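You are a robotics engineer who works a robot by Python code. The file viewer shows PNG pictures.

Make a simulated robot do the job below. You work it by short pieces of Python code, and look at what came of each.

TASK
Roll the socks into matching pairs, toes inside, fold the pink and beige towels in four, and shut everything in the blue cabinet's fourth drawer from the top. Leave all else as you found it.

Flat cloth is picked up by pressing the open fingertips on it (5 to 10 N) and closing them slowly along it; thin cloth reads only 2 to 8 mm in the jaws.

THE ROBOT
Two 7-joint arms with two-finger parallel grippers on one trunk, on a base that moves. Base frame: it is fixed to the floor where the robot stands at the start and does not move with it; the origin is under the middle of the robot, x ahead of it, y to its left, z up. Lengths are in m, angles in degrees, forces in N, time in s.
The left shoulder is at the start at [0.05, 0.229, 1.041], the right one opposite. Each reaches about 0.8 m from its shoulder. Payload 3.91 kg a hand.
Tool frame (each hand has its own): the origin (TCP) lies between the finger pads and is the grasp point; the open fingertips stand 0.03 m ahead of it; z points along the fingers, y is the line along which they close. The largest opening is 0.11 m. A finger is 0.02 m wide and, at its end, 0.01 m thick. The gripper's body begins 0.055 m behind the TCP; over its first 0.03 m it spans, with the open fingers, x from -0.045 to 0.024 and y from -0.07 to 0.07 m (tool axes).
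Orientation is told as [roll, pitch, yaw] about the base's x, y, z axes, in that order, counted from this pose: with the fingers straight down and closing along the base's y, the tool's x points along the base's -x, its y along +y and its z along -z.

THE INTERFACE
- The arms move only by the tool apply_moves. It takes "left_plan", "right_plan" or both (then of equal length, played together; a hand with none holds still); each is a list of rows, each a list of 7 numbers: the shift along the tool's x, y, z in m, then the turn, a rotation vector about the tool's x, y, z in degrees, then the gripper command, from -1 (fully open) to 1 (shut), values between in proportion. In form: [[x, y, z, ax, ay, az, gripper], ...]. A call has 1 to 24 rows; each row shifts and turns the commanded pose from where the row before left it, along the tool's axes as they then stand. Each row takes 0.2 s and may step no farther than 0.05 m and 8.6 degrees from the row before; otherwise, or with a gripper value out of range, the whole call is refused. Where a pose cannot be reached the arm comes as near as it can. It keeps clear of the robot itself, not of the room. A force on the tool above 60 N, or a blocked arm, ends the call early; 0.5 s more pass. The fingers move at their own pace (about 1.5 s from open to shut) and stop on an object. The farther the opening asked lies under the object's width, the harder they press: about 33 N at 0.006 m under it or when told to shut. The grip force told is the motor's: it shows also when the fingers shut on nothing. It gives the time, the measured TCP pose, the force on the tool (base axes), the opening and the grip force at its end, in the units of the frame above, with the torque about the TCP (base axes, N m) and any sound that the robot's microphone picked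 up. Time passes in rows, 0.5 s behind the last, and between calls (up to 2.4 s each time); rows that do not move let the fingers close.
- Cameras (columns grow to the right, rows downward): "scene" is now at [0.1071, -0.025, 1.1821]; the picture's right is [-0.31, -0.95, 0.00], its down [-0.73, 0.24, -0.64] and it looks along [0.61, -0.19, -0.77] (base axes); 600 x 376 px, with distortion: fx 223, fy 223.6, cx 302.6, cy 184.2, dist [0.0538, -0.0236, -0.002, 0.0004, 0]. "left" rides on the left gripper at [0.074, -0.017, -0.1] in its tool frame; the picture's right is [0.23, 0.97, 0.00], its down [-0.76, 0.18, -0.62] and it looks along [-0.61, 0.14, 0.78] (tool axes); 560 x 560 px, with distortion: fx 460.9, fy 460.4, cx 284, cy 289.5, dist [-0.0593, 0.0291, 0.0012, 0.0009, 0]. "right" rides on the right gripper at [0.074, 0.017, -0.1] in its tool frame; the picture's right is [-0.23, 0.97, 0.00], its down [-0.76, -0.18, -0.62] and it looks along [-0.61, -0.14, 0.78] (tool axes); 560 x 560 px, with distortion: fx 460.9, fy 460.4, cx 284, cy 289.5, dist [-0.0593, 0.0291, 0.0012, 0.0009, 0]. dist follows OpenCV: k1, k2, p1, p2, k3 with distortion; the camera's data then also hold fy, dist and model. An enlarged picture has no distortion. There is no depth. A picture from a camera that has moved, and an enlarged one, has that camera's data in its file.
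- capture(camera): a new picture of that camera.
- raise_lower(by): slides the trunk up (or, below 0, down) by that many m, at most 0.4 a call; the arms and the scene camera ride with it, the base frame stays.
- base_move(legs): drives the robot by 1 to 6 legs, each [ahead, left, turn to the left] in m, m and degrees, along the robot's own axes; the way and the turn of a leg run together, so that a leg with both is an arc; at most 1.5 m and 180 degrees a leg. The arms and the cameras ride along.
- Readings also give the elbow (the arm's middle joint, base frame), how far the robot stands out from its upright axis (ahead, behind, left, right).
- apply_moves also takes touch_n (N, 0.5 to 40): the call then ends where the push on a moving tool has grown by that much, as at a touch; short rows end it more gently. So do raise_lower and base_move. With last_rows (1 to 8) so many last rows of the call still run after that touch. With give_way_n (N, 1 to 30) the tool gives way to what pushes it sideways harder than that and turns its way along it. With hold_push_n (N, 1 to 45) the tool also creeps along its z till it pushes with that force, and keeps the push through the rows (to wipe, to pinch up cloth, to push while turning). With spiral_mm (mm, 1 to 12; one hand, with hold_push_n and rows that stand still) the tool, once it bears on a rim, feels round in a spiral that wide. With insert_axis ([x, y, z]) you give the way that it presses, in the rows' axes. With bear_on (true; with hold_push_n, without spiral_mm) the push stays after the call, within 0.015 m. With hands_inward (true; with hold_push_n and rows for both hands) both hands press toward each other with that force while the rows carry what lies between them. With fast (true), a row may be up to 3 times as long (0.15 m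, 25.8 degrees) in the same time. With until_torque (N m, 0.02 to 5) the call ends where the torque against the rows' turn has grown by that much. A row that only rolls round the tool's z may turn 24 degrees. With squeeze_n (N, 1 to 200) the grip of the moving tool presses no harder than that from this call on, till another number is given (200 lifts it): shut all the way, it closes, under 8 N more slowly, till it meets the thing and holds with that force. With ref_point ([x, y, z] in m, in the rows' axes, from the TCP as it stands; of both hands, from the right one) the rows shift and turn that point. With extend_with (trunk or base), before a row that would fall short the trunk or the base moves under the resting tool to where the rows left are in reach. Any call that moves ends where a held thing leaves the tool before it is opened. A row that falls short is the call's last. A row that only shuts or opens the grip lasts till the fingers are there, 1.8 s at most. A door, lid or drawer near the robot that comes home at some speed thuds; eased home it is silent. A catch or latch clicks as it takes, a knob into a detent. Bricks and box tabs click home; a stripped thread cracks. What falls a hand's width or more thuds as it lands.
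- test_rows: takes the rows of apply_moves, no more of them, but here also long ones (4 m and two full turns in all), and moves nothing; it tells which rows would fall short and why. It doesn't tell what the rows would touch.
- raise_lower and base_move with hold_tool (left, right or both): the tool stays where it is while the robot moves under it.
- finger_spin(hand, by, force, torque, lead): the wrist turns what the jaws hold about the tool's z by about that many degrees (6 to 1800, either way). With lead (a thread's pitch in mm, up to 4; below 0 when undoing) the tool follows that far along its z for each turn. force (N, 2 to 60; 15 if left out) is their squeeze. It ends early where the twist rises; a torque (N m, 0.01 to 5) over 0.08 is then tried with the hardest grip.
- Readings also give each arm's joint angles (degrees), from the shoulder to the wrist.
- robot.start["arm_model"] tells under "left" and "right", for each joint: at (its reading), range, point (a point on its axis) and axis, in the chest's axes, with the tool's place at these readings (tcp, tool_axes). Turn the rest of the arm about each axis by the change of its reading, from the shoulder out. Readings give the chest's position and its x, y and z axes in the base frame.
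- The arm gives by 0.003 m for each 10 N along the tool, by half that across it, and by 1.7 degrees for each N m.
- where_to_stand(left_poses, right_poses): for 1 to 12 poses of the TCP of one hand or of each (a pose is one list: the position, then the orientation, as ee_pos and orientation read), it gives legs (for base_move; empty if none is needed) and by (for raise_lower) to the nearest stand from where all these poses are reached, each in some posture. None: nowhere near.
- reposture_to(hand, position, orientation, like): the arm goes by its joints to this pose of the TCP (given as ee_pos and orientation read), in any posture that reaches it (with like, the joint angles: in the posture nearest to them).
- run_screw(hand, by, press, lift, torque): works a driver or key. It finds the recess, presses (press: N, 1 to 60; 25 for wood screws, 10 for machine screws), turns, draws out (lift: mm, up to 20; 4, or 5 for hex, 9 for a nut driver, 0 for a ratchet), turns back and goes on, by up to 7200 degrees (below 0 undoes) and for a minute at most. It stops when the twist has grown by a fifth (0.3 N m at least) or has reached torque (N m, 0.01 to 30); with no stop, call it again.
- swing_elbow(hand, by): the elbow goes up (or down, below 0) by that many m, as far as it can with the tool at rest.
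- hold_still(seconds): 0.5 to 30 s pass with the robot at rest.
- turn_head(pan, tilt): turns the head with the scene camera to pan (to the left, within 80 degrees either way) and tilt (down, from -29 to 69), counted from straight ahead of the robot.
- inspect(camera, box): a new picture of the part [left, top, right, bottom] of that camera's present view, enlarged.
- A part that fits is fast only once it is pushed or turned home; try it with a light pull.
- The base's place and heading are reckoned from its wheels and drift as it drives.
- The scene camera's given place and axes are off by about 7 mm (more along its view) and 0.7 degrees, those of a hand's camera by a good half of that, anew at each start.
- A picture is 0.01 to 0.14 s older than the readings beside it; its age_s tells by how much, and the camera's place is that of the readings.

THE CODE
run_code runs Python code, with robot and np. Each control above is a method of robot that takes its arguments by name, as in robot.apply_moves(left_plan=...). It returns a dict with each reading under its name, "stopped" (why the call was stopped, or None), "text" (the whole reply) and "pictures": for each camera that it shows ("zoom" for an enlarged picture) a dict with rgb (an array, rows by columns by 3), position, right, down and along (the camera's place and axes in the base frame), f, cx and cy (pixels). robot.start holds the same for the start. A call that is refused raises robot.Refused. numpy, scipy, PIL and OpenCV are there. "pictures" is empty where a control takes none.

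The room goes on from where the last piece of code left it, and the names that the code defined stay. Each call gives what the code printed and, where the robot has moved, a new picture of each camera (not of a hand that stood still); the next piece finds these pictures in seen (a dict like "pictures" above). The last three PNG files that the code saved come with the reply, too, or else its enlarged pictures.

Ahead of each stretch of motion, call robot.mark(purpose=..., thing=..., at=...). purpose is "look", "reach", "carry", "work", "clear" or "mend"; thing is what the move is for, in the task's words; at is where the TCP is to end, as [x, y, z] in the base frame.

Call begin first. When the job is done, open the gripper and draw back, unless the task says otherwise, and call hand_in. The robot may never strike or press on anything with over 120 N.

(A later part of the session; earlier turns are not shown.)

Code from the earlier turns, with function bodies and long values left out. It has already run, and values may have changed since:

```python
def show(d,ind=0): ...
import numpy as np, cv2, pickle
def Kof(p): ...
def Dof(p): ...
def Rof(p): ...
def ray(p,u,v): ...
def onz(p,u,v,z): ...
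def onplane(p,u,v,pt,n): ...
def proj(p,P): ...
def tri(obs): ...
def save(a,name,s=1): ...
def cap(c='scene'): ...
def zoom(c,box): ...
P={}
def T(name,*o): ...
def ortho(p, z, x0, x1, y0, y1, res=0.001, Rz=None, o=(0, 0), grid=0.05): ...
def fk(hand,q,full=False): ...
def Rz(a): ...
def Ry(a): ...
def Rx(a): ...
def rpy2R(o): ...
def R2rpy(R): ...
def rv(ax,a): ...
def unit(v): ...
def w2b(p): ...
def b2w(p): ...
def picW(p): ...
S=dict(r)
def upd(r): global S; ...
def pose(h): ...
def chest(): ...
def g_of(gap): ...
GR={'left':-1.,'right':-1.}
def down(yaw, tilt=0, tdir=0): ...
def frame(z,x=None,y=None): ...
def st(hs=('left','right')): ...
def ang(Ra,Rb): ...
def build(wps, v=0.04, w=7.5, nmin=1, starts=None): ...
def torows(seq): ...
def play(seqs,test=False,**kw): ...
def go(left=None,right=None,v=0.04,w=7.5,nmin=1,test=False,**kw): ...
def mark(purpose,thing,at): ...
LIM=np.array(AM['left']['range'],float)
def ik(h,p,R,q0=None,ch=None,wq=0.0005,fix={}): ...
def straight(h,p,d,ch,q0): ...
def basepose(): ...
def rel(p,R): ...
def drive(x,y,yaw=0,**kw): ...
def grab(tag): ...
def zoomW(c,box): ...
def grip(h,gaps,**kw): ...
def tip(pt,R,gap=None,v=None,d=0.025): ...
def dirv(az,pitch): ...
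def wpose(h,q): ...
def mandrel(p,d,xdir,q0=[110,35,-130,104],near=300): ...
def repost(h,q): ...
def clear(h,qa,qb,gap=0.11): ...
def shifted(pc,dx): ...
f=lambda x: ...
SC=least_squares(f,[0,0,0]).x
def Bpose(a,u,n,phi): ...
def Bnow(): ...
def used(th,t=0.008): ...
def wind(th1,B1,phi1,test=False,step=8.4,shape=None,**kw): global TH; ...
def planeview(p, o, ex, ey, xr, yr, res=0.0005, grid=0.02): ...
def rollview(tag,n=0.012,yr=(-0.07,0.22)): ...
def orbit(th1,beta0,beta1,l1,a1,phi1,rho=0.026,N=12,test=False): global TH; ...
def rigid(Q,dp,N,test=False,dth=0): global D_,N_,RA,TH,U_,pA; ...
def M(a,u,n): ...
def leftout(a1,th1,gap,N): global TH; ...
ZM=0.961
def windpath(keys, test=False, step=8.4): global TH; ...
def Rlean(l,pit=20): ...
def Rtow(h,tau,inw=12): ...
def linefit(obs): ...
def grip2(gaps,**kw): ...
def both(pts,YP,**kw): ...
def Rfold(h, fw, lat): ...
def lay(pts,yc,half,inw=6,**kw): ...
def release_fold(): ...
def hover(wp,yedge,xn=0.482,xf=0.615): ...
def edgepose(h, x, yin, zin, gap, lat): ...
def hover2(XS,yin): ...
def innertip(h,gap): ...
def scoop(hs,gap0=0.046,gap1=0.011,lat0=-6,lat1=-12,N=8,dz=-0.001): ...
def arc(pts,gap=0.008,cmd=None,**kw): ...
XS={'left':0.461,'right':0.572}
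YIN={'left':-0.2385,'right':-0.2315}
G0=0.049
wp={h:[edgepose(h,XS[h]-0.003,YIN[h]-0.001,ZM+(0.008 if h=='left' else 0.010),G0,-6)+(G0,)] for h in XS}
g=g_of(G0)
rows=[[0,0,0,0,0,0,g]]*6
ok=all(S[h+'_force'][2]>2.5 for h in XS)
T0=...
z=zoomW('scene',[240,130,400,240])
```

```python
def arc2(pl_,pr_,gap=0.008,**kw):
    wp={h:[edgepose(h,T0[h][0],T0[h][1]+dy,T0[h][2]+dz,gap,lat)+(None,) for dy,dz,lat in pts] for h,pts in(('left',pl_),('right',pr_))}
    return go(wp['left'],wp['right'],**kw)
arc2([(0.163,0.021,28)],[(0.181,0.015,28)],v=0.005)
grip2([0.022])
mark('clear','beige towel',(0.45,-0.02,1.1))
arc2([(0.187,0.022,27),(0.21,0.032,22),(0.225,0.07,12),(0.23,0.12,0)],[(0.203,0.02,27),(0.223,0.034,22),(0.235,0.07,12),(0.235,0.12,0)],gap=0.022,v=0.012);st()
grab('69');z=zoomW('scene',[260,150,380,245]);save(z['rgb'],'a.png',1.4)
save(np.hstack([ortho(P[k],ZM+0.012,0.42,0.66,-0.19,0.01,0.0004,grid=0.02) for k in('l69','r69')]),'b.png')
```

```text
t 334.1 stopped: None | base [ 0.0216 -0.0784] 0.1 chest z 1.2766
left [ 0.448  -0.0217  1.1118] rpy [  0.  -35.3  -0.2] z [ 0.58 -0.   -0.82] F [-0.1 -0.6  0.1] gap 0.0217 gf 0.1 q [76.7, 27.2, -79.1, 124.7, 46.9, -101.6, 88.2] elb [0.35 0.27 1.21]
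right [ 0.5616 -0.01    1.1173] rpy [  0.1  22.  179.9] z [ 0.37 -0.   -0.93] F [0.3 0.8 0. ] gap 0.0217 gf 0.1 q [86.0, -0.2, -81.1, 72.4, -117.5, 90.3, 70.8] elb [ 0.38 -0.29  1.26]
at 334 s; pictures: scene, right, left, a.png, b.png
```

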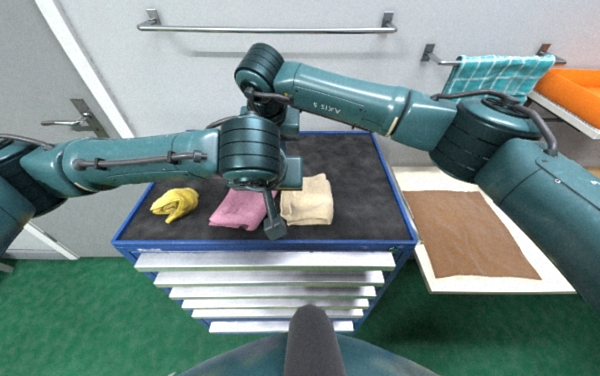

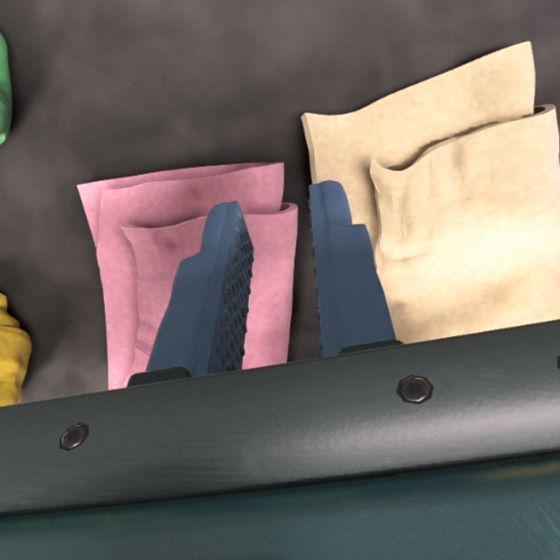

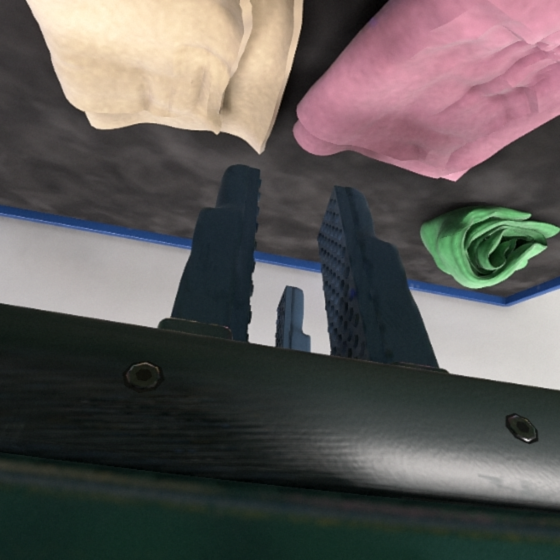

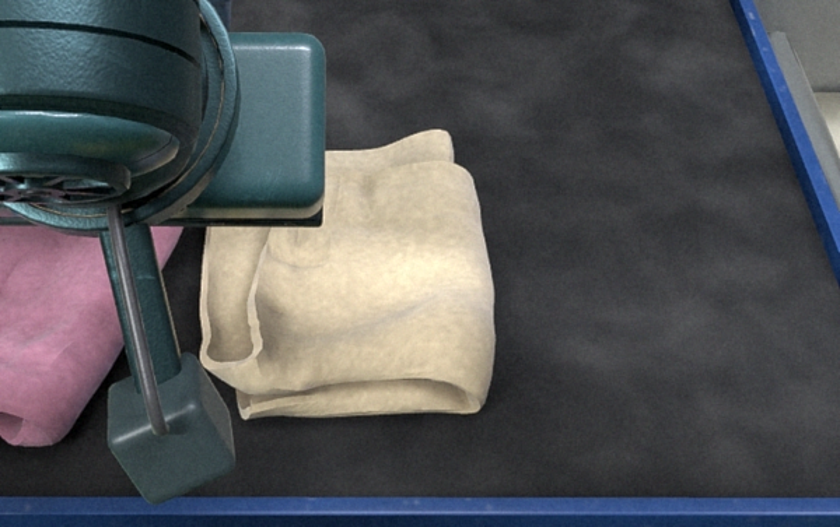

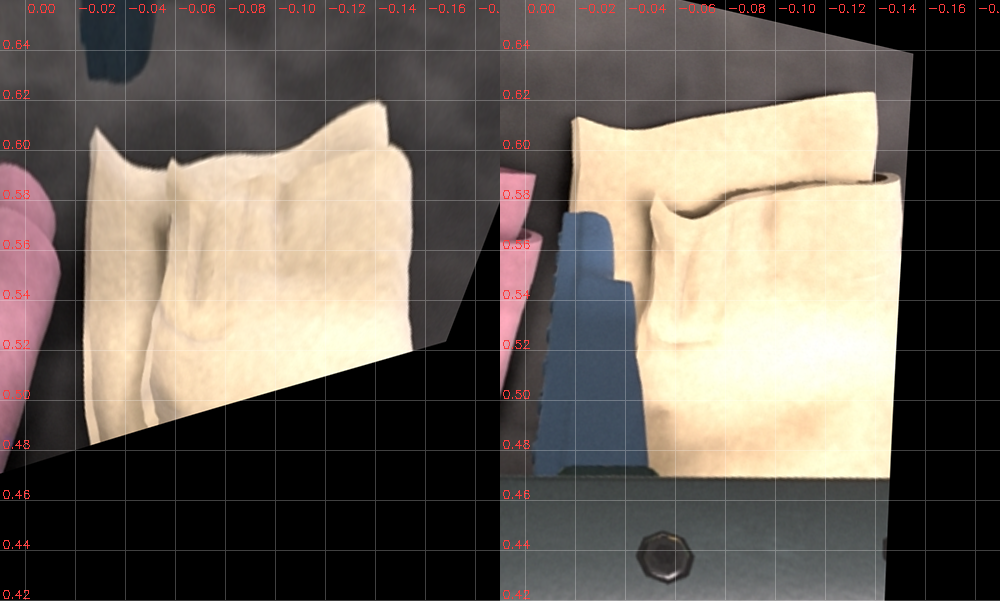

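```python
import inspect as _i
st()
```

```text
t 334.1 stopped: None | base [ 0.0216 -0.0784] 0.1 chest z 1.2766
left [ 0.448  -0.0217  1.1118] rpy [  0.  -35.3  -0.2] z [ 0.58 -0.   -0.82] F [-0.1 -0.6  0.1] gap 0.0217 gf 0.1 q [76.7, 27.2, -79.1, 124.7, 46.9, -101.6, 88.2] elb [0.35 0.27 1.21]
right [ 0.5616 -0.01    1.1173] rpy [  0.1  22.  179.9] z [ 0.37 -0.   -0.93] F [0.3 0.8 0. ] gap 0.0217 gf 0.1 q [86.0, -0.2, -81.1, 72.4, -117.5, 90.3, 70.8] elb [ 0.38 -0.29  1.26]
at 334 s; pictures: none, as the robot has not moved
```

```python
print(SC)
print(sorted(P.keys()))
grab('N0')
save(P['sN0']['rgb'],'a.png',2)
save(P['lN0']['rgb'],'b.png',1.3)
save(P['rN0']['rgb'],'c.png',1.3)
```

```text
[-0.0032  0.0075  0.0223]
['l0', 'l10', 'l11', 'l12', 'l13', 'l14', 'l15', 'l15b', 'l16', 'l17', 'l18', 'l19', 'l20', 'l21', 'l22', 'l23', 'l24', 'l25', 'l26', 'l27', 'l28', 'l29', 'l3', 'l30', 'l31', 'l32', 'l33', 'l34', 'l35', 'l36', 'l37', 'l38', 'l39', 'l40', 'l41', 'l42', 'l43', 'l44', 'l45', 'l46', 'l47', 'l48', 'l49', 'l5', 'l50', 'l51', 'l52', 'l53', 'l54', 'l55', 'l56', 'l57', 'l58', 'l59', 'l6', 'l60', 'l61', 'l62', 'l63', 'l64', 'l65', 'l66', 'l67', 'l68', 'l69', 'l7', 'l8', 'l9', 'r0', 'r10', 'r11', 'r12', 'r13', 'r14', 'r15', 'r15b', 'r16', 'r17', 'r18', 'r19', 'r20', 'r21', 'r22', 'r23', 'r24', 'r25', 'r26', 'r27', 'r28', 'r29', 'r3', 'r30', 'r31', 'r32', 'r33', 'r34', 'r35', 'r36', 'r37', 'r38', 'r39', 'r40', 'r41', 'r42', 'r43', 'r44', 'r45', 'r46', 'r47', 'r48', 'r49', 'r5', 'r50', 'r51', 'r52', 'r53', 'r54', 'r55', 'r56', 'r57', 'r58', 'r59', 'r6', 'r60', 'r61', 'r62', 'r63', 'r64', 'r65', 'r66', 'r67', 'r68', 'r69', 'r7', 'r8', 'r9', 's0', 's1', 's10', 's11', 's12', 's13', 's14', 's15', 's15b', 's16', 's17', 's18', 's19', 's2', 's20', 's21', 's22', 's23', 's24',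 's25', 's26', 's27', 's28', 's29', 's3', 's30', 's31', 's32', 's33', 's34', 's35', 's36', 's37', 's38', 's39', 's4', 's40', 's41', 's42', 's43', 's44', 's45', 's46', 's47', 's48', 's49', 's5', 's50', 's51', 's52', 's53', 's54', 's55', 's56', 's57', 's58', 's59', 's6', 's60', 's61', 's62', 's63', 's64', 's65', 's66', 's67', 's68', 's69', 's7', 's8', 's9', 'z0a', 'z0b', 'z0c', 'z10', 'z11', 'z12', 'z12b', 'z13', 'z14', 'z15', 'z15b', 'z16', 'z17', 'z18', 'z19', 'z1a', 'z1b', 'z1c', 'z1d', 'z1e', 'z21', 'z22', 'z23', 'z24', 'z25', 'z26', 'z27', 'z28', 'z29', 'z2a', 'z2b', 'z2c', 'z30', 'z31', 'z32', 'z33', 'z34', 'z36', 'z37', 'z39', 'z3a', 'z3b', 'z3c', 'z41', 'z44', 'z45', 'z45b', 'z5', 'z51', 'z52', 'z53', 'z54', 'z59', 'z63', 'z7', 'z7b', 'z8', 'z9', 'zbase', 'zl45', 'zt']
at 334 s; pictures: a.png, b.png, c.png
```

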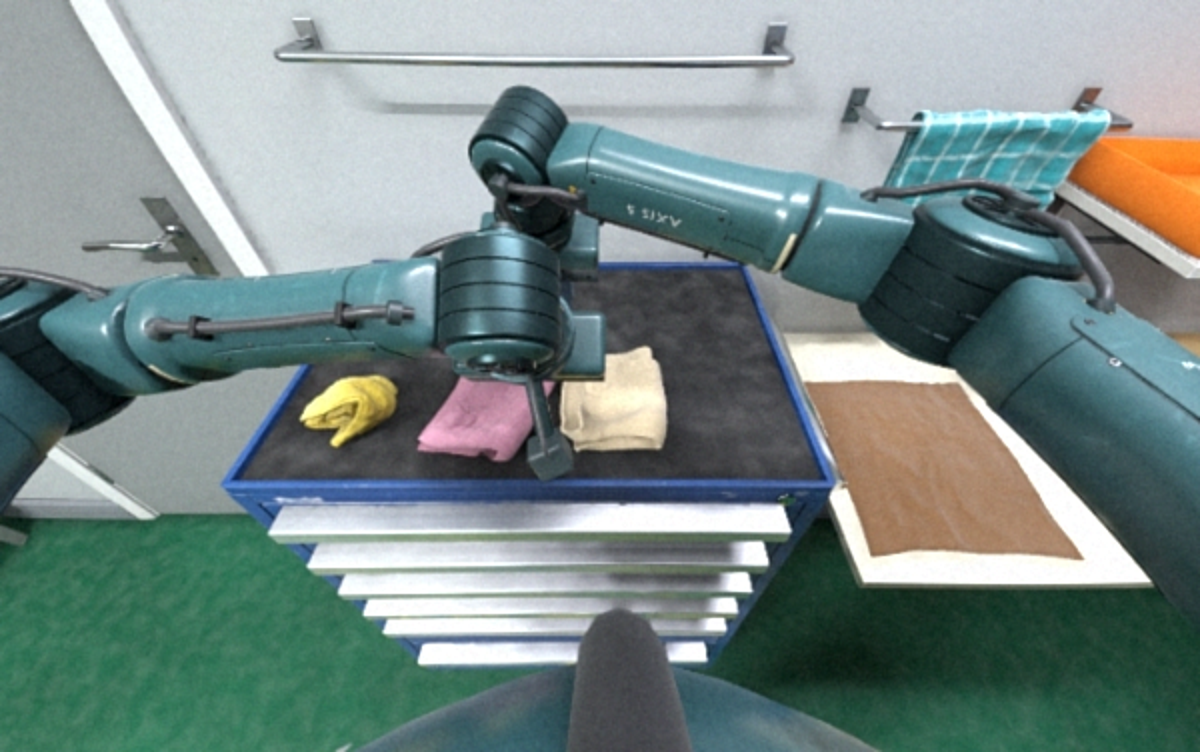

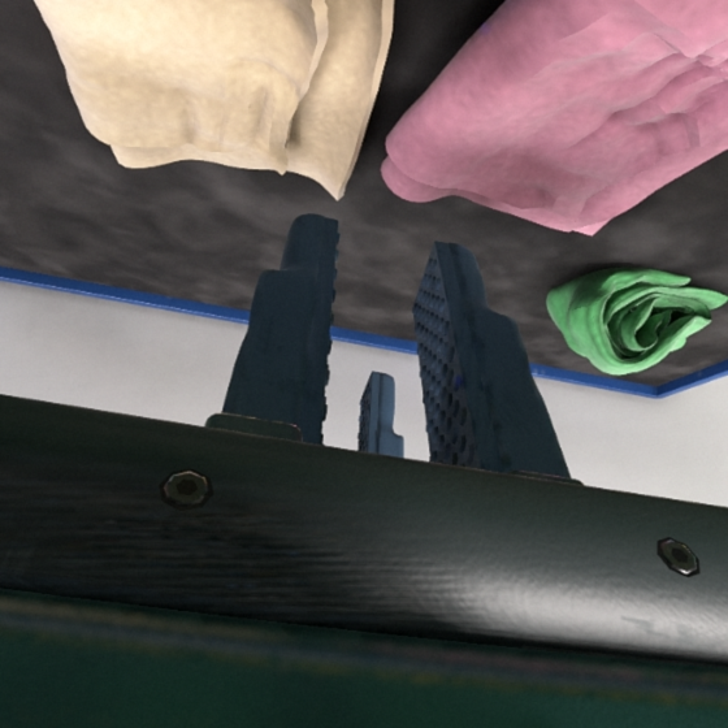

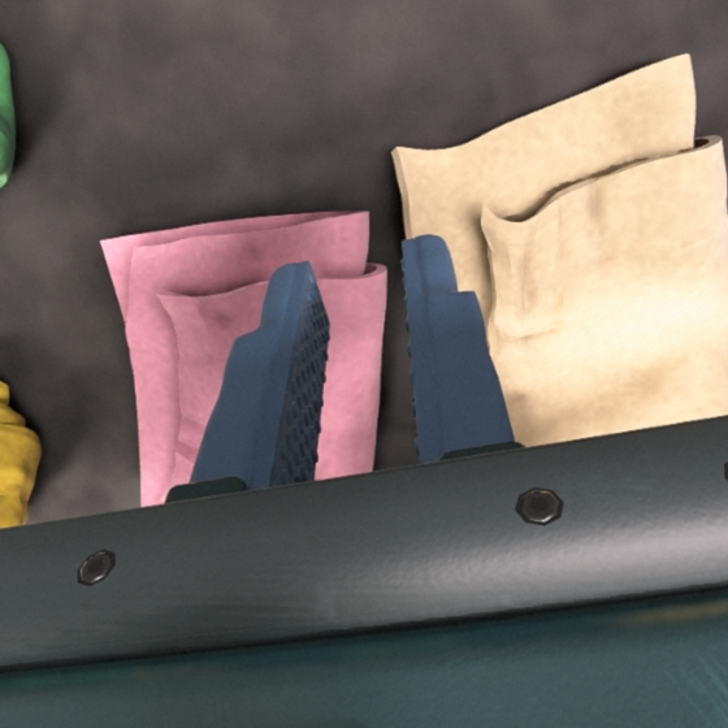

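```python
z=zoomW('scene',[100,230,250,350]);P['zd1']=z;save(z['rgb'],'a.png',1)
z=zoomW('scene',[300,230,450,350]);P['zd2']=z;save(z['rgb'],'b.png',1)
save(np.vstack([np.hstack([P['s0']['rgb'],P['s1']['rgb']]),np.hstack([P['s2']['rgb'],P['s3']['rgb']])]),'c.png',1.3)
for k in ['z0a','z0b','z0c','z1a','z1b','z1c','z1d','z1e','z2a','z2b','z2c','z3a','z3b','z3c']: print(k,P[k]['rgb'].shape,np.round(P[k]['position'],2),np.round(P[k]['along'],2))
```

```text
z0a (377, 600, 3) [ 0.11 -0.02  1.18] [ 0.61 -0.19 -0.77]
z0b (377, 600, 3) [ 0.11 -0.02  1.18] [ 0.61 -0.19 -0.77]
z0c (377, 600, 3) [ 0.11 -0.02  1.18] [ 0.61 -0.19 -0.77]
z1a (377, 600, 3) [ 0.09 -0.08  1.22] [ 0.52 -0.74 -0.42]
z1b (377, 600, 3) [ 0.09 -0.08  1.22] [ 0.52 -0.74 -0.42]
z1c (377, 600, 3) [ 0.09 -0.08  1.22] [ 0.52 -0.74 -0.42]
z1d (377, 600, 3) [ 0.09 -0.08  1.22] [ 0.52 -0.74 -0.42]
z1e (377, 600, 3) [ 0.09 -0.08  1.22] [ 0.52 -0.74 -0.42]
z2a (377, 600, 3) [0.12 0.04 1.24] [ 0.88  0.41 -0.26]
z2b (377, 600, 3) [0.12 0.04 1.24] [ 0.88  0.41 -0.26]
z2c (377, 600, 3) [0.12 0.04 1.24] [ 0.88  0.41 -0.26]
z3a (377, 600, 3) [0.13 0.01 1.45] [ 0.87  0.05 -0.5 ]
z3b (377, 600, 3) [0.13 0.01 1.45] [ 0.87  0.05 -0.5 ]
z3c (377, 600, 3) [0.13 0.01 1.45] [ 0.87  0.05 -0.5 ]
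at 334 s; pictures: a.png, b.png, c.png
```

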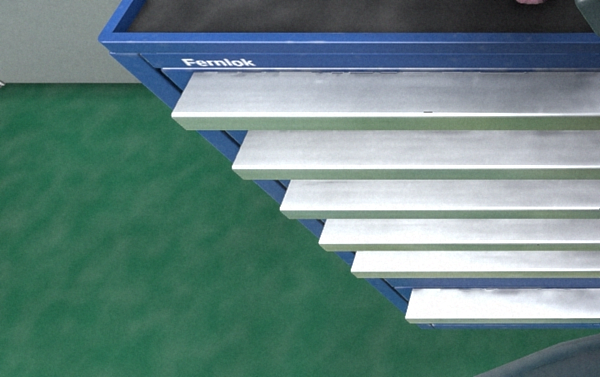

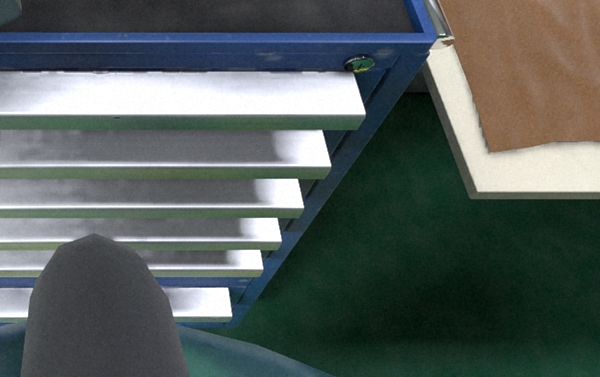

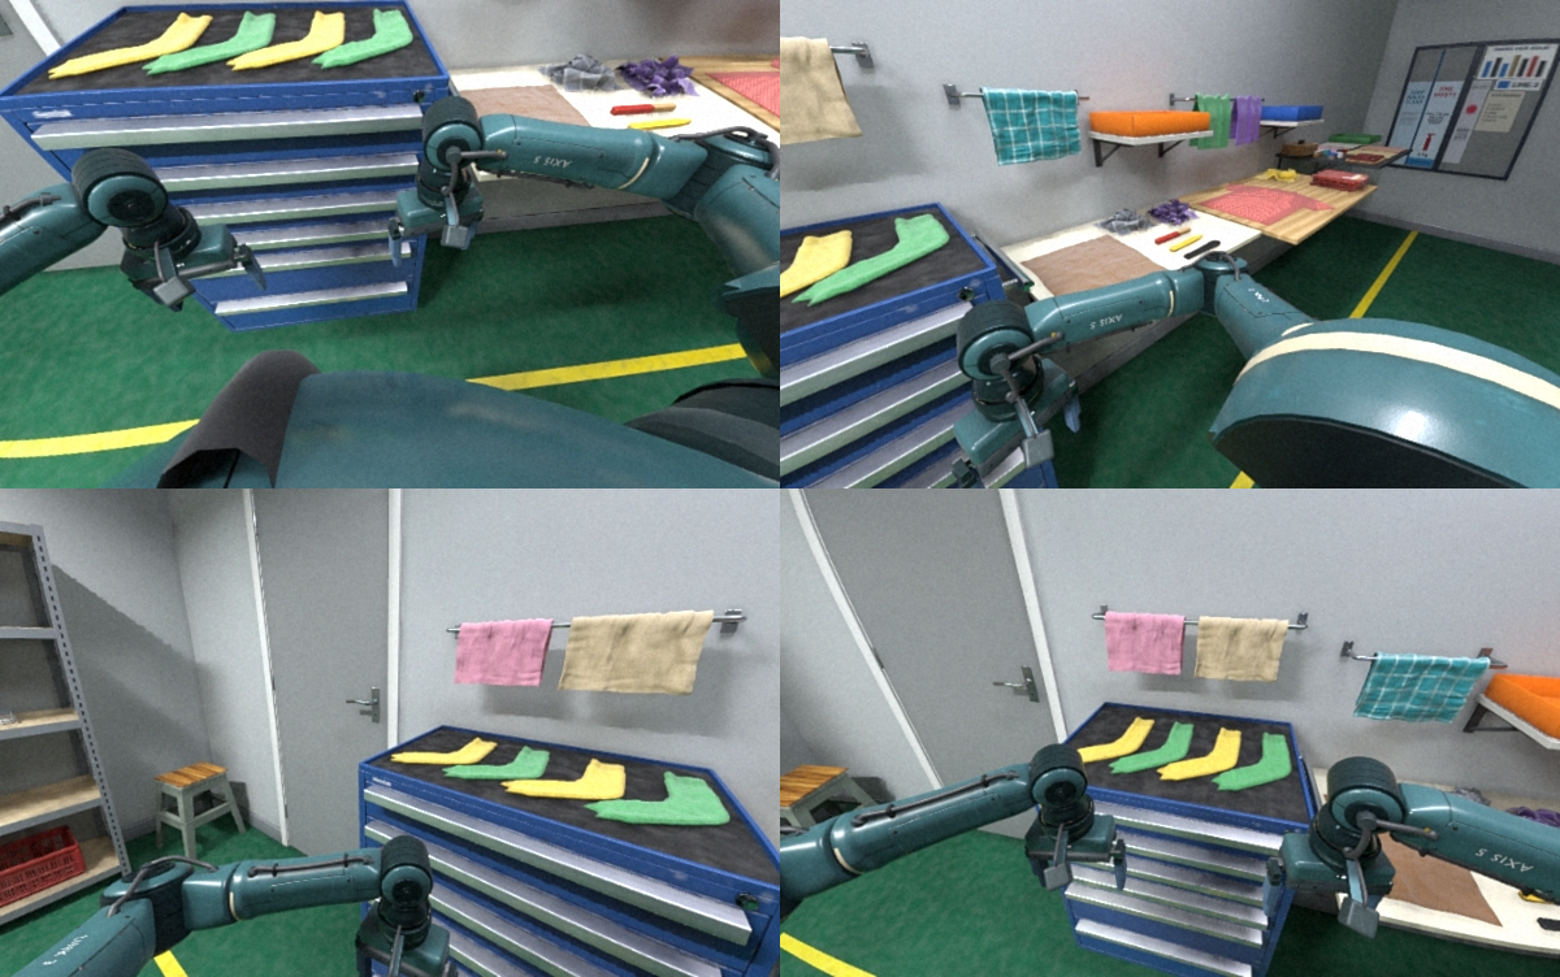

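```python
def tile(ks,n=2):
    ims=[P[k]['rgb'][:376,:600] for k in ks]
    while len(ims)%n: ims.append(np.zeros_like(ims[0]))
    return np.vstack([np.hstack(ims[i:i+n]) for i in range(0,len(ims),n)])
save(tile(['z0a','z0b','z0c','z1a']),'a.png',1.3)
save(tile(['z2a','z2b','z2c','z3a','z3b','z3c']),'b.png',1.2)
save(np.hstack([P['l0']['rgb'],P['r0']['rgb']]),'c.png',1.3)
print(robot.start['text'])
```

```text
clock: 0.0
left_ee_pos: [0.4129, 0.1624, 0.7786]
left_orientation: [0.1, -0.1, -0.5]
left_force: [0.0, 0.0, 0.0]
left_ft_torque: [0.0, 0.0, 0.0]
left_finger_gap: 0.1098
left_gripper_force: 0.1
left_joint angles: [62.5, 42.3, -70.3, 111.8, 71.3, -97.7, 64.2]
left_elbow: [0.2679, 0.424, 0.9349]
right_ee_pos: [0.3763, -0.1723, 0.8055]
right_orientation: [-0.4, 0.0, 0.2]
right_force: [0.0, 0.0, 0.0]
right_ft_torque: [0.0, 0.0, 0.0]
right_finger_gap: 0.1098
right_gripper_force: 0.1
right_joint angles: [67.0, 47.6, -72.6, 121.2, -103.3, 98.2, -109.8]
right_elbow: [0.2581, -0.4449, 0.959]
trunk travel left (down, up): [-0.261, 0.242]
robot x, y, heading: [0.0007, -0.0003, 0.3]
stands out: [0.46, 0.3, 0.49, 0.51]
chest position: [-0.0001, 0.0002, 1.0407]
chest axes: [[1.0, 0.0, 0.0], [0.0, 1.0, 0.0], [0.0, 0.0, 1.0]]
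head pan, tilt: [-17.8, 50.5]
at 334 s; pictures: a.png, b.png, c.png
```

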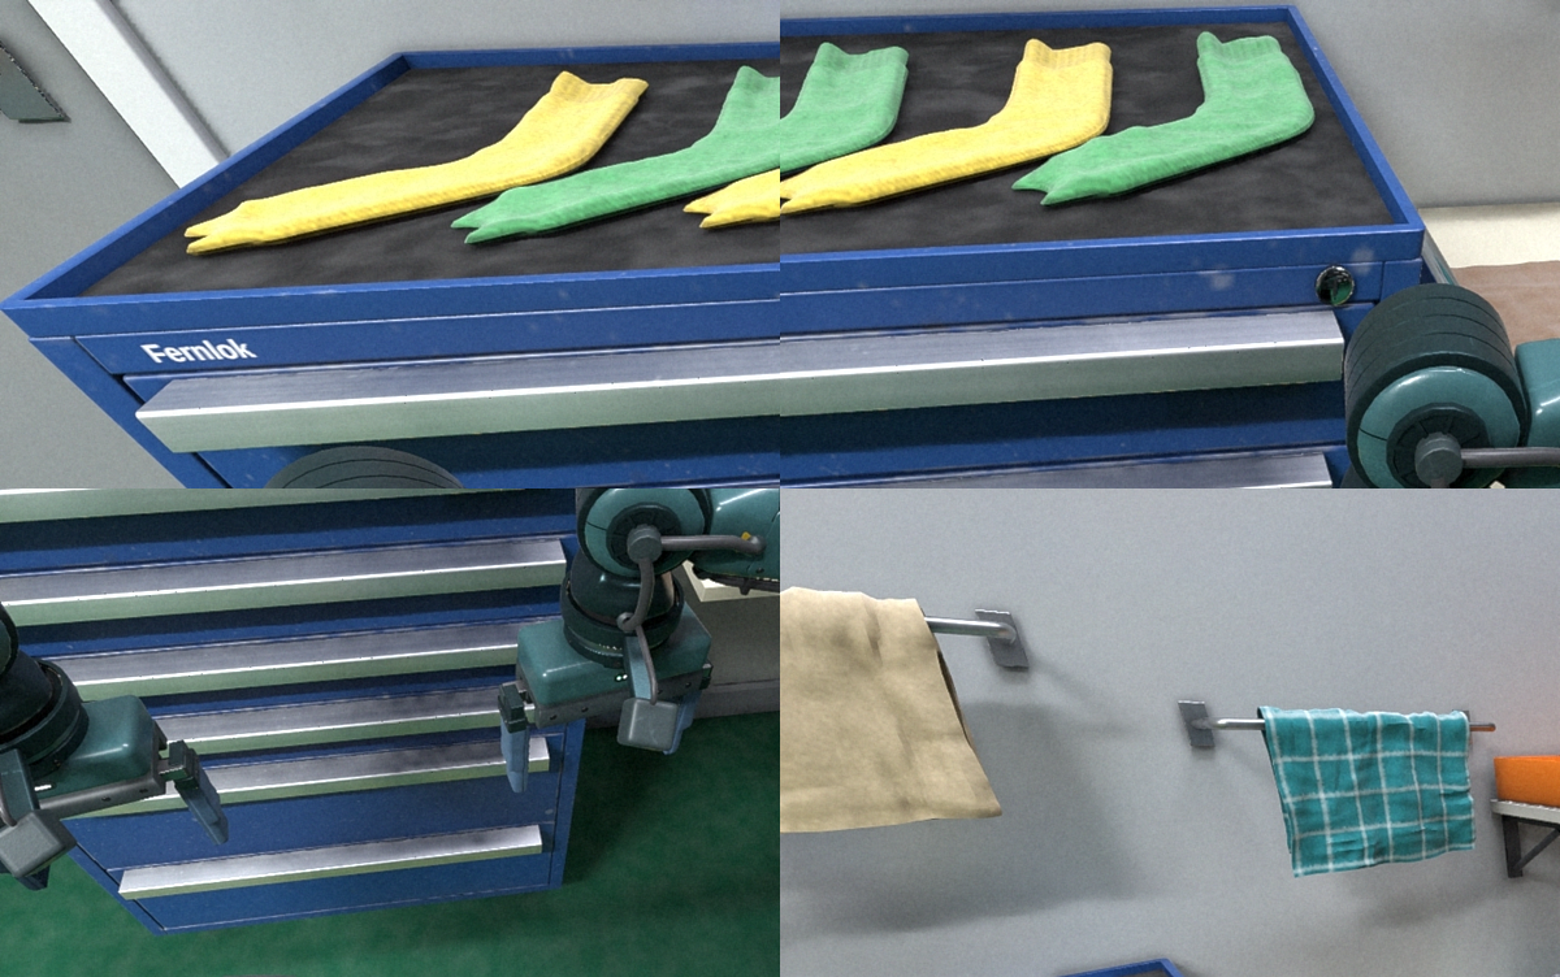

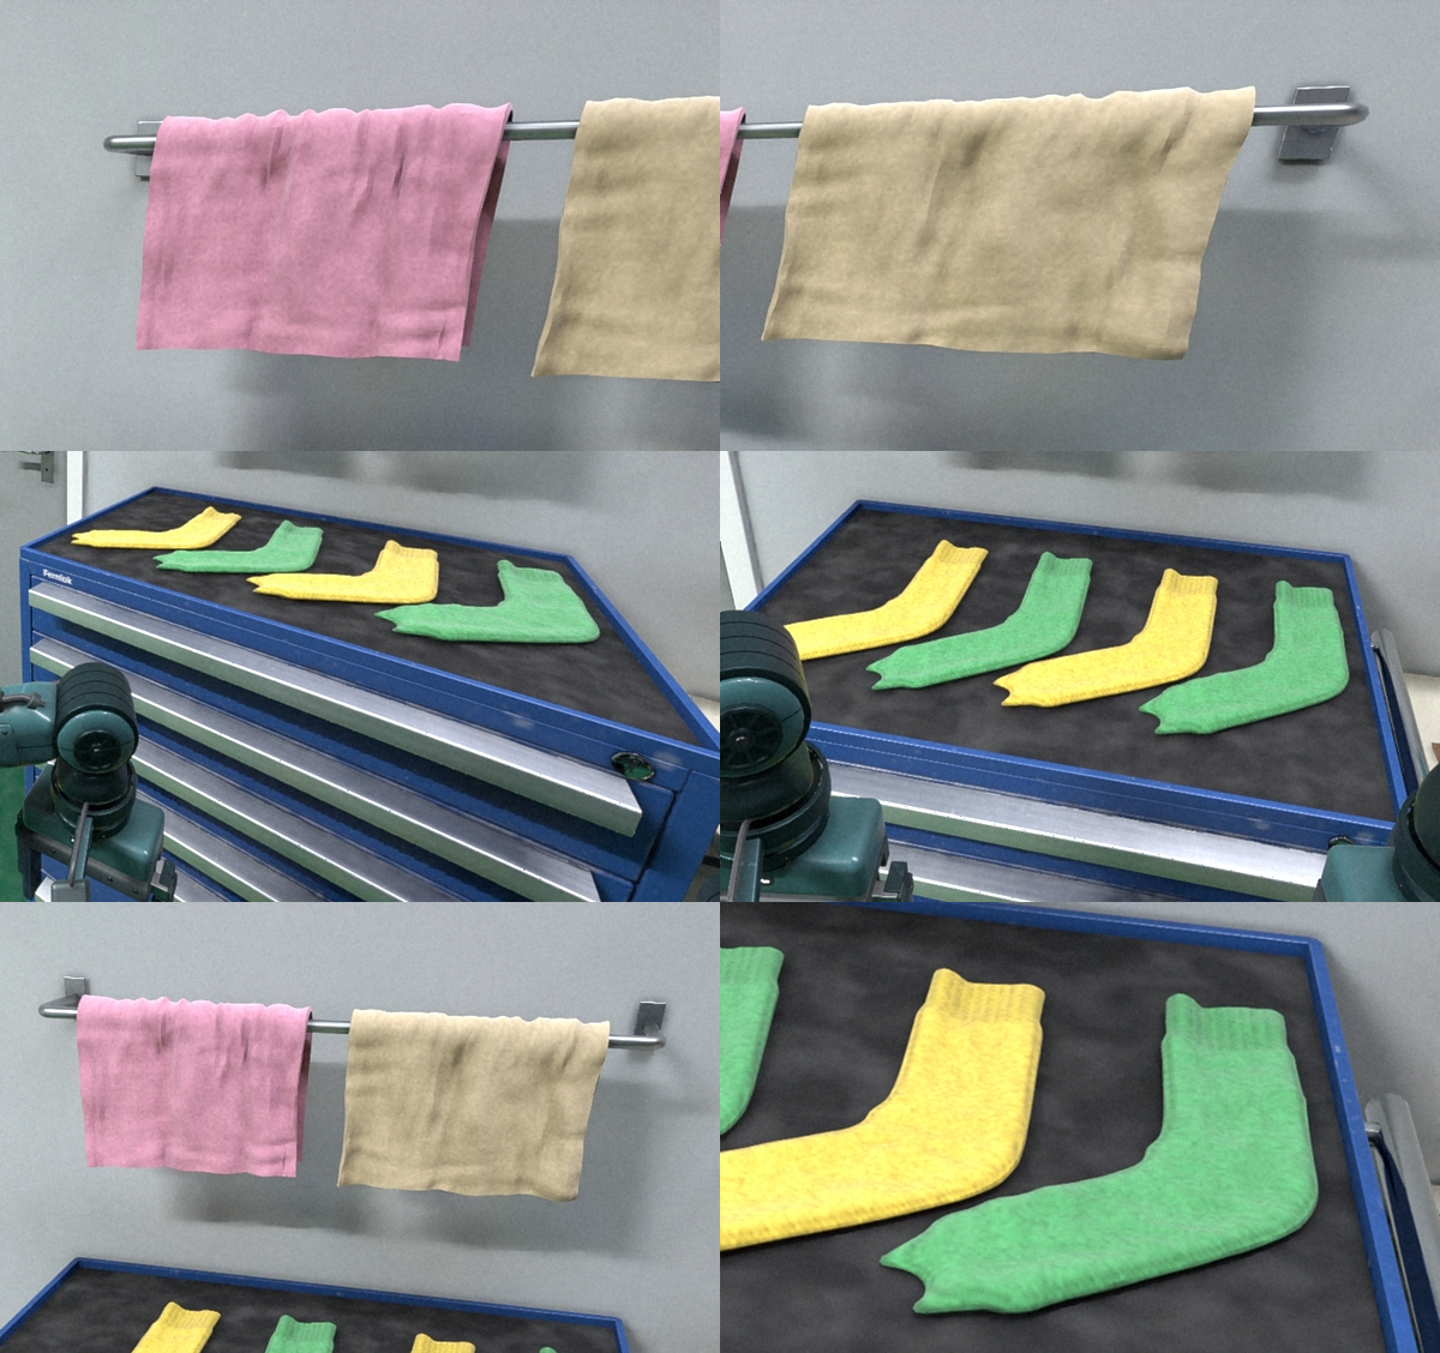

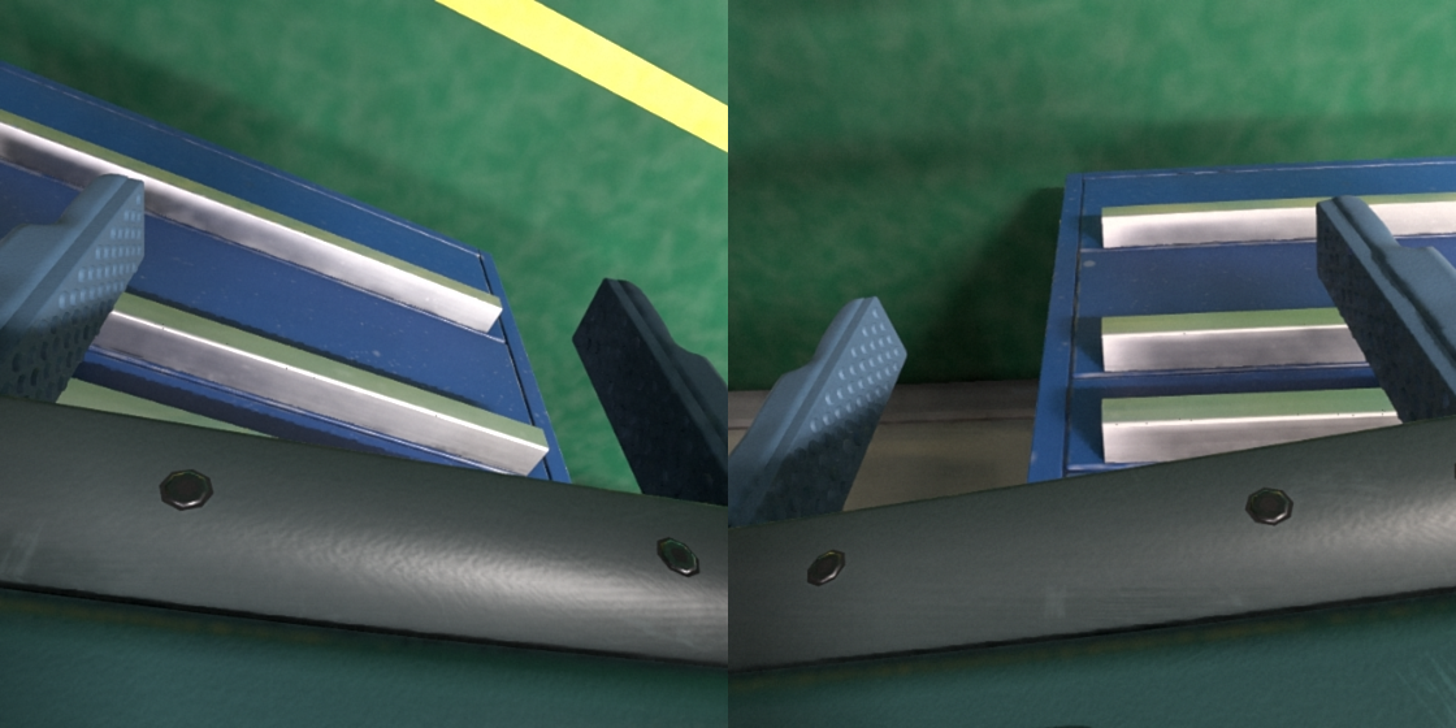

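```python
print(S['text'])
print(LIM)
for k in ['zbase']:
    print(k,np.round(P[k]['position'],2),np.round(P[k]['along'],2),P[k]['rgb'].shape)
save(P['zbase']['rgb'],'a.png',1.5)
# pictures whose view may hold the robot's own body
c=[]
for k,p in P.items():
    if k[0] in 'lr':
        a=np.array(p['along']);c.append((round(a[0],2),k,np.round(p['position'],2),np.round(a,2)))
c.sort(key=lambda t:t[0]);print(*c[:10],sep='\n')
ims=[P[t[1]]['rgb'] for t in c[:6]]
save(np.vstack([np.hstack(ims[:3]),np.hstack(ims[3:])]),'b.png',0.9)
print(robot.start['arm_model']['left'])
```

```text
clock: 334.1
left_ee_pos: [0.6654, 0.0391, 1.1118]
left_orientation: [0.0, -35.3, -10.4]
left_force: [-0.2, -0.6, 0.1]
left_ft_torque: [0.05, -0.03, 0.04]
left_finger_gap: 0.0217
left_gripper_force: 0.1
left_joint angles: [76.7, 27.2, -79.1, 124.7, 46.9, -101.6, 88.2]
left_elbow: [0.6178, 0.3478, 1.2149]
right_ee_pos: [0.7793, 0.0305, 1.1173]
right_orientation: [0.1, 22.0, 169.7]
right_force: [0.4, 0.7, 0.0]
right_ft_torque: [-0.08, 0.05, -0.04]
right_finger_gap: 0.0217
right_gripper_force: 0.1
right_joint angles: [86.0, -0.2, -81.1, 72.4, -117.5, 90.3, 70.8]
right_elbow: [0.552, -0.2101, 1.2581]
left joints allow a turn about the tool's z of: [170.0, -100.0]
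right joints allow a turn about the tool's z of: [120.0, -240.0]
trunk travel left (down, up): [-0.497, 0.006]
robot x, y, heading: [0.2357, 0.0588, -10.1]
stands out: [0.6, 0.3, 0.42, 0.3]
chest position: [0.2339, 0.0572, 1.2766]
chest axes: [[0.9848, -0.1736, 0.0], [0.1736, 0.9848, -0.0002], [0.0, 0.0002, 1.0]]
head pan, tilt: [0.0, 45.0]
[[ -66.  170.]
 [ -23.  147.]
 [-147.  147.]
 [   2.  144.]
 [-164.  164.]
 [-115.  115.]
 [-172.  172.]]
zbase [0.53 0.15 1.18] [-0.63  0.37 -0.69] (560, 560, 3)
(np.float64(-0.63), 'r31', array([0.53, 0.15, 1.18]), array([-0.63,  0.37, -0.69]))
(np.float64(-0.6), 'r30', array([0.54, 0.17, 1.06]), array([-0.6 ,  0.62, -0.51]))
(np.float64(-0.38), 'r47', array([0.68, 0.2 , 1.13]), array([-0.38,  0.05, -0.92]))
(np.float64(-0.3), 'r45', array([0.7 , 0.19, 1.17]), array([-0.3 ,  0.69, -0.66]))
(np.float64(-0.3), 'r46', array([0.69, 0.16, 1.15]), array([-0.3 ,  0.54, -0.78]))
(np.float64(-0.29), 'r48', array([0.59, 0.04, 1.29]), array([-0.29,  0.06, -0.95]))
(np.float64(-0.28), 'r55', array([ 0.59, -0.14,  1.16]), array([-0.28,  0.22, -0.94]))
(np.float64(-0.28), 'r57', array([0.61, 0.12, 1.14]), array([-0.28, -0.23, -0.93]))
(np.float64(-0.28), 'r66', array([ 0.59, -0.28,  1.16]), array([-0.28,  0.22, -0.94]))
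(np.float64(-0.28), 'r68', array([ 0.59, -0.02,  1.14]), array([-0.28, -0.23, -0.93]))
{'at': [62.54, 42.27, -70.27, 111.76, 71.33, -97.73, 64.18], 'range': [[-66.0, 170.0], [-23.0, 147.0], [-147.0, 147.0], [2.0, 144.0], [-164.0, 164.0], [-115.0, 115.0], [-172.0, 172.0]], 'point': [[0.05, 0.1646, 0.0], [0.05, 0.229, 0.0], [0.1111, 0.2916, -0.0317], [0.2679, 0.4236, -0.1056], [0.326, 0.3448, -0.0991], [0.4123, 0.162, -0.0718], [0.4124, 0.1621, -0.1268]], 'axis': [[0.0, -1.0, 0.0], [0.4611, 0.0, 0.8874], [-0.6567, -0.6726, 0.3412], [-0.2326, -0.2498, -0.94], [-0.4228, 0.8963, -0.1336], [-0.9042, -0.427, -0.0033], [-0.0026, -0.0022, 1.0]], 'slides': [False, False, False, False, False, False, False], 'tcp': [0.4128, 0.1624, -0.2618], 'tool_axes': [[-1.0, 0.0095, -0.0026], [0.0095, 1.0, 0.0022], [0.0026, 0.0022, -1.0]]}
at 334 s; pictures: a.png, b.png
```

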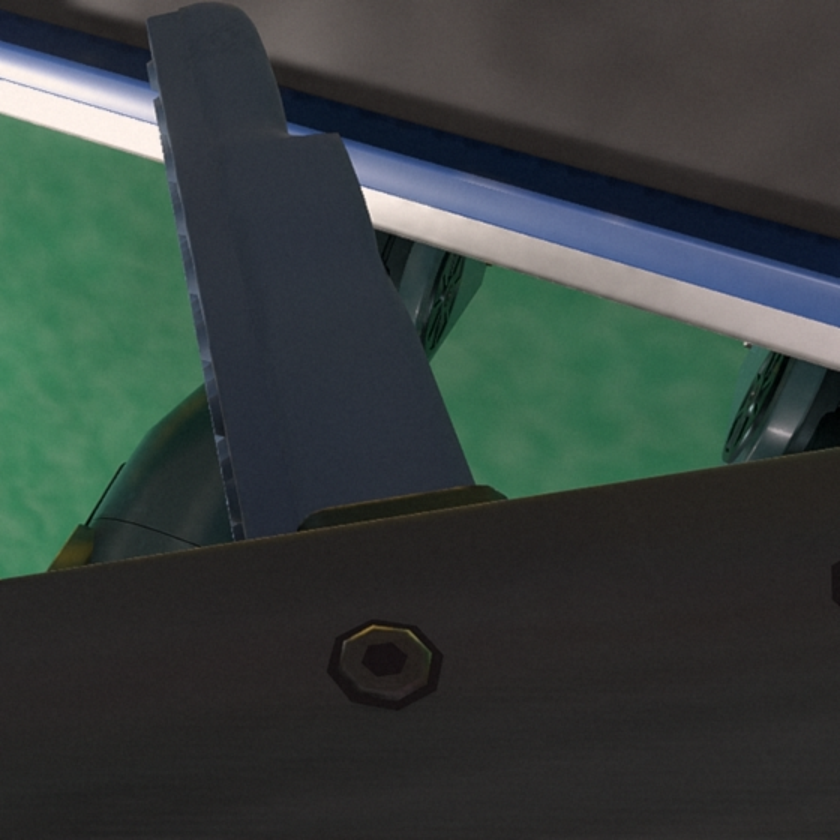

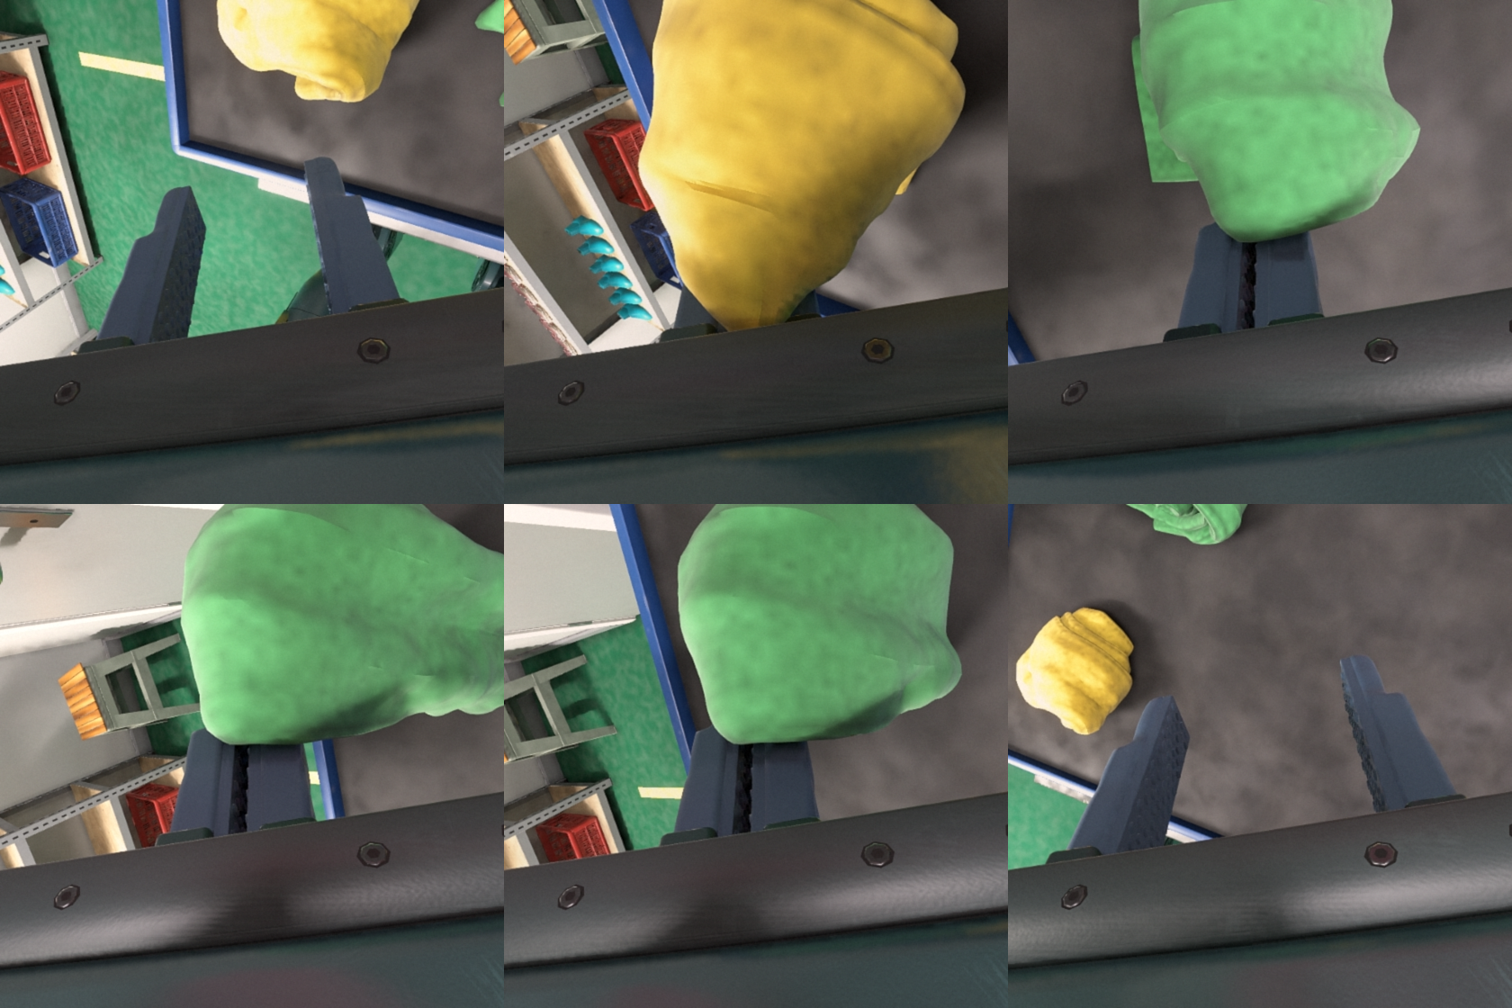

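```python
b,hd=basepose();print(b,hd)
def trow(h,poses):
    p,R=pose(h);s=[(p,R,GR[h])]+[(np.array(a,float),B,GR[h]) for a,B in poses]
    return robot.test_rows(**{h+'_plan':torows(s)})
Rb=down(0,40,150)
ps=[([0.40,-0.35,1.05],down(90,0,0)),([0.35,-0.3,0.8],down(0,0,0)),(b+[0.32,-0.1,0.62],down(0,20,170))]+[(b+[dx,-0.02,0.60],down(0,35,170)) for dx in (0.28,0.24,0.21,0.18,0.16,0.14,0.12,0.10,0.07,0.04)]
print(trow('right',ps)['text'])
```

```text
[ 0.0216 -0.0784  0.    ] 0.09999999999999964
right hand would fall short: row 2, 3, 4, 5, 6, 7, 8, 9, 10, 11, 12, 13 (row 2: joint 5, 7 at its end (1 is at the shoulder); short by 0.067 m and 23.0 degrees; no clear posture reaches the last pose from here; it does with the base -0.2 m ahead and 0.0 to the left and the trunk moved by -0.15; with extend_with the robot looks for a place from which the rows are in reach)
at 334 s; pictures: scene
```

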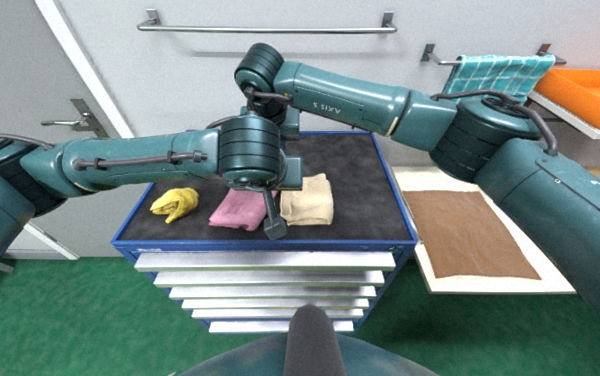

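```python
for dx in (0.30,0.24,0.2,0.17,0.14,0.11,0.08):
    t=trow('left',[([0.30,0.25,1.0],down(0,0,0)),(b+[0.33,0.15,0.75],down(0,0,0)),(b+[0.33,0.06,0.60],down(0,10,200)),(b+[dx,0.02,0.58],down(0,15,200))])
    print(dx,t['text'])
```

```text
0.3 left hand would fall short: row 4 (row 4: joint 4 at its end (1 is at the shoulder); short by 0.027 m and 2.0 degrees; the last pose is in reach with the trunk moved by -0.1 m; with extend_with the robot looks for a place from which the rows are in reach)
0.24 every row is in reach
0.2 left hand would fall short: row 4 (row 4: the arm would meet the robot's body; short by 0.033 m and 1.0 degrees; no clear posture reaches the last pose from here; it does with the base -0.071 m ahead and 0.071 to the left and the trunk moved by -0.15; with extend_with the robot looks for a place from which the rows are in reach)
0.17 left hand would fall short: row 4 (row 4: the arm would meet the robot's body; short by 0.062 m and 2.0 degrees; no clear posture reaches the last pose from here; it does with the base -0.071 m ahead and 0.071 to the left and the trunk moved by -0.15; with extend_with the robot looks for a place from which the rows are in reach)
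0.14 left hand would fall short: row 4 (row 4: the arm would meet the robot's body; short by 0.095 m and 2.0 degrees; no clear posture reaches the last pose from here; it does with the base -0.1 m ahead and 0.0 to the left and the trunk moved by -0.15; with extend_with the robot looks for a place from which the rows are in reach)
0.11 left hand would fall short: row 4 (row 4: the arm would meet the robot's body; short by 0.125 m and 3.0 degrees; no clear posture reaches the last pose from here; it does with the base -0.141 m ahead and 0.141 to the left and the trunk moved by -0.15; with extend_with the robot looks for a place from which the rows are in reach)
0.08 left hand would fall short: row 4 (row 4: the arm would meet the robot's body; short by 0.155 m and 4.0 degrees; no clear posture reaches the last pose from here; it does with the base -0.2 m ahead and 0.0 to the left and the trunk moved by -0.15; with extend_with the robot looks for a place from which the rows are in reach)
at 334 s; pictures: scene
```

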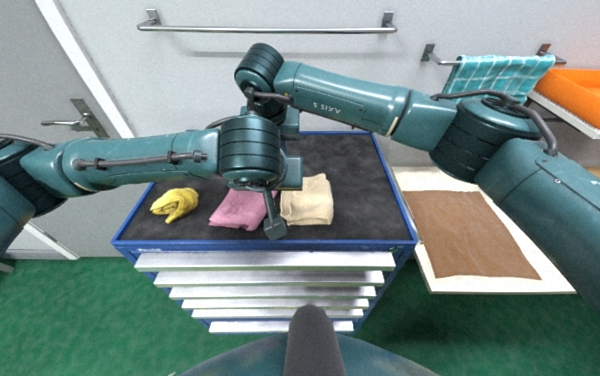

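```python
z=zoomW('scene',[260,165,345,235]);P['zbe']=z
z2=zoomW('scene',[200,170,285,240]);P['zpi']=z2
z3=zoomW('scene',[140,175,210,230]);P['zye']=z3
z4=zoomW('left',[400,180,560,320]);P['zgr']=z4
save(np.hstack([z2['rgb'],z['rgb']]),'a.png',1.3)
save(z3['rgb'],'b.png',1.3);save(z4['rgb'],'c.png',1.3)
```

```text
at 334 s; pictures: a.png, b.png, c.png
```

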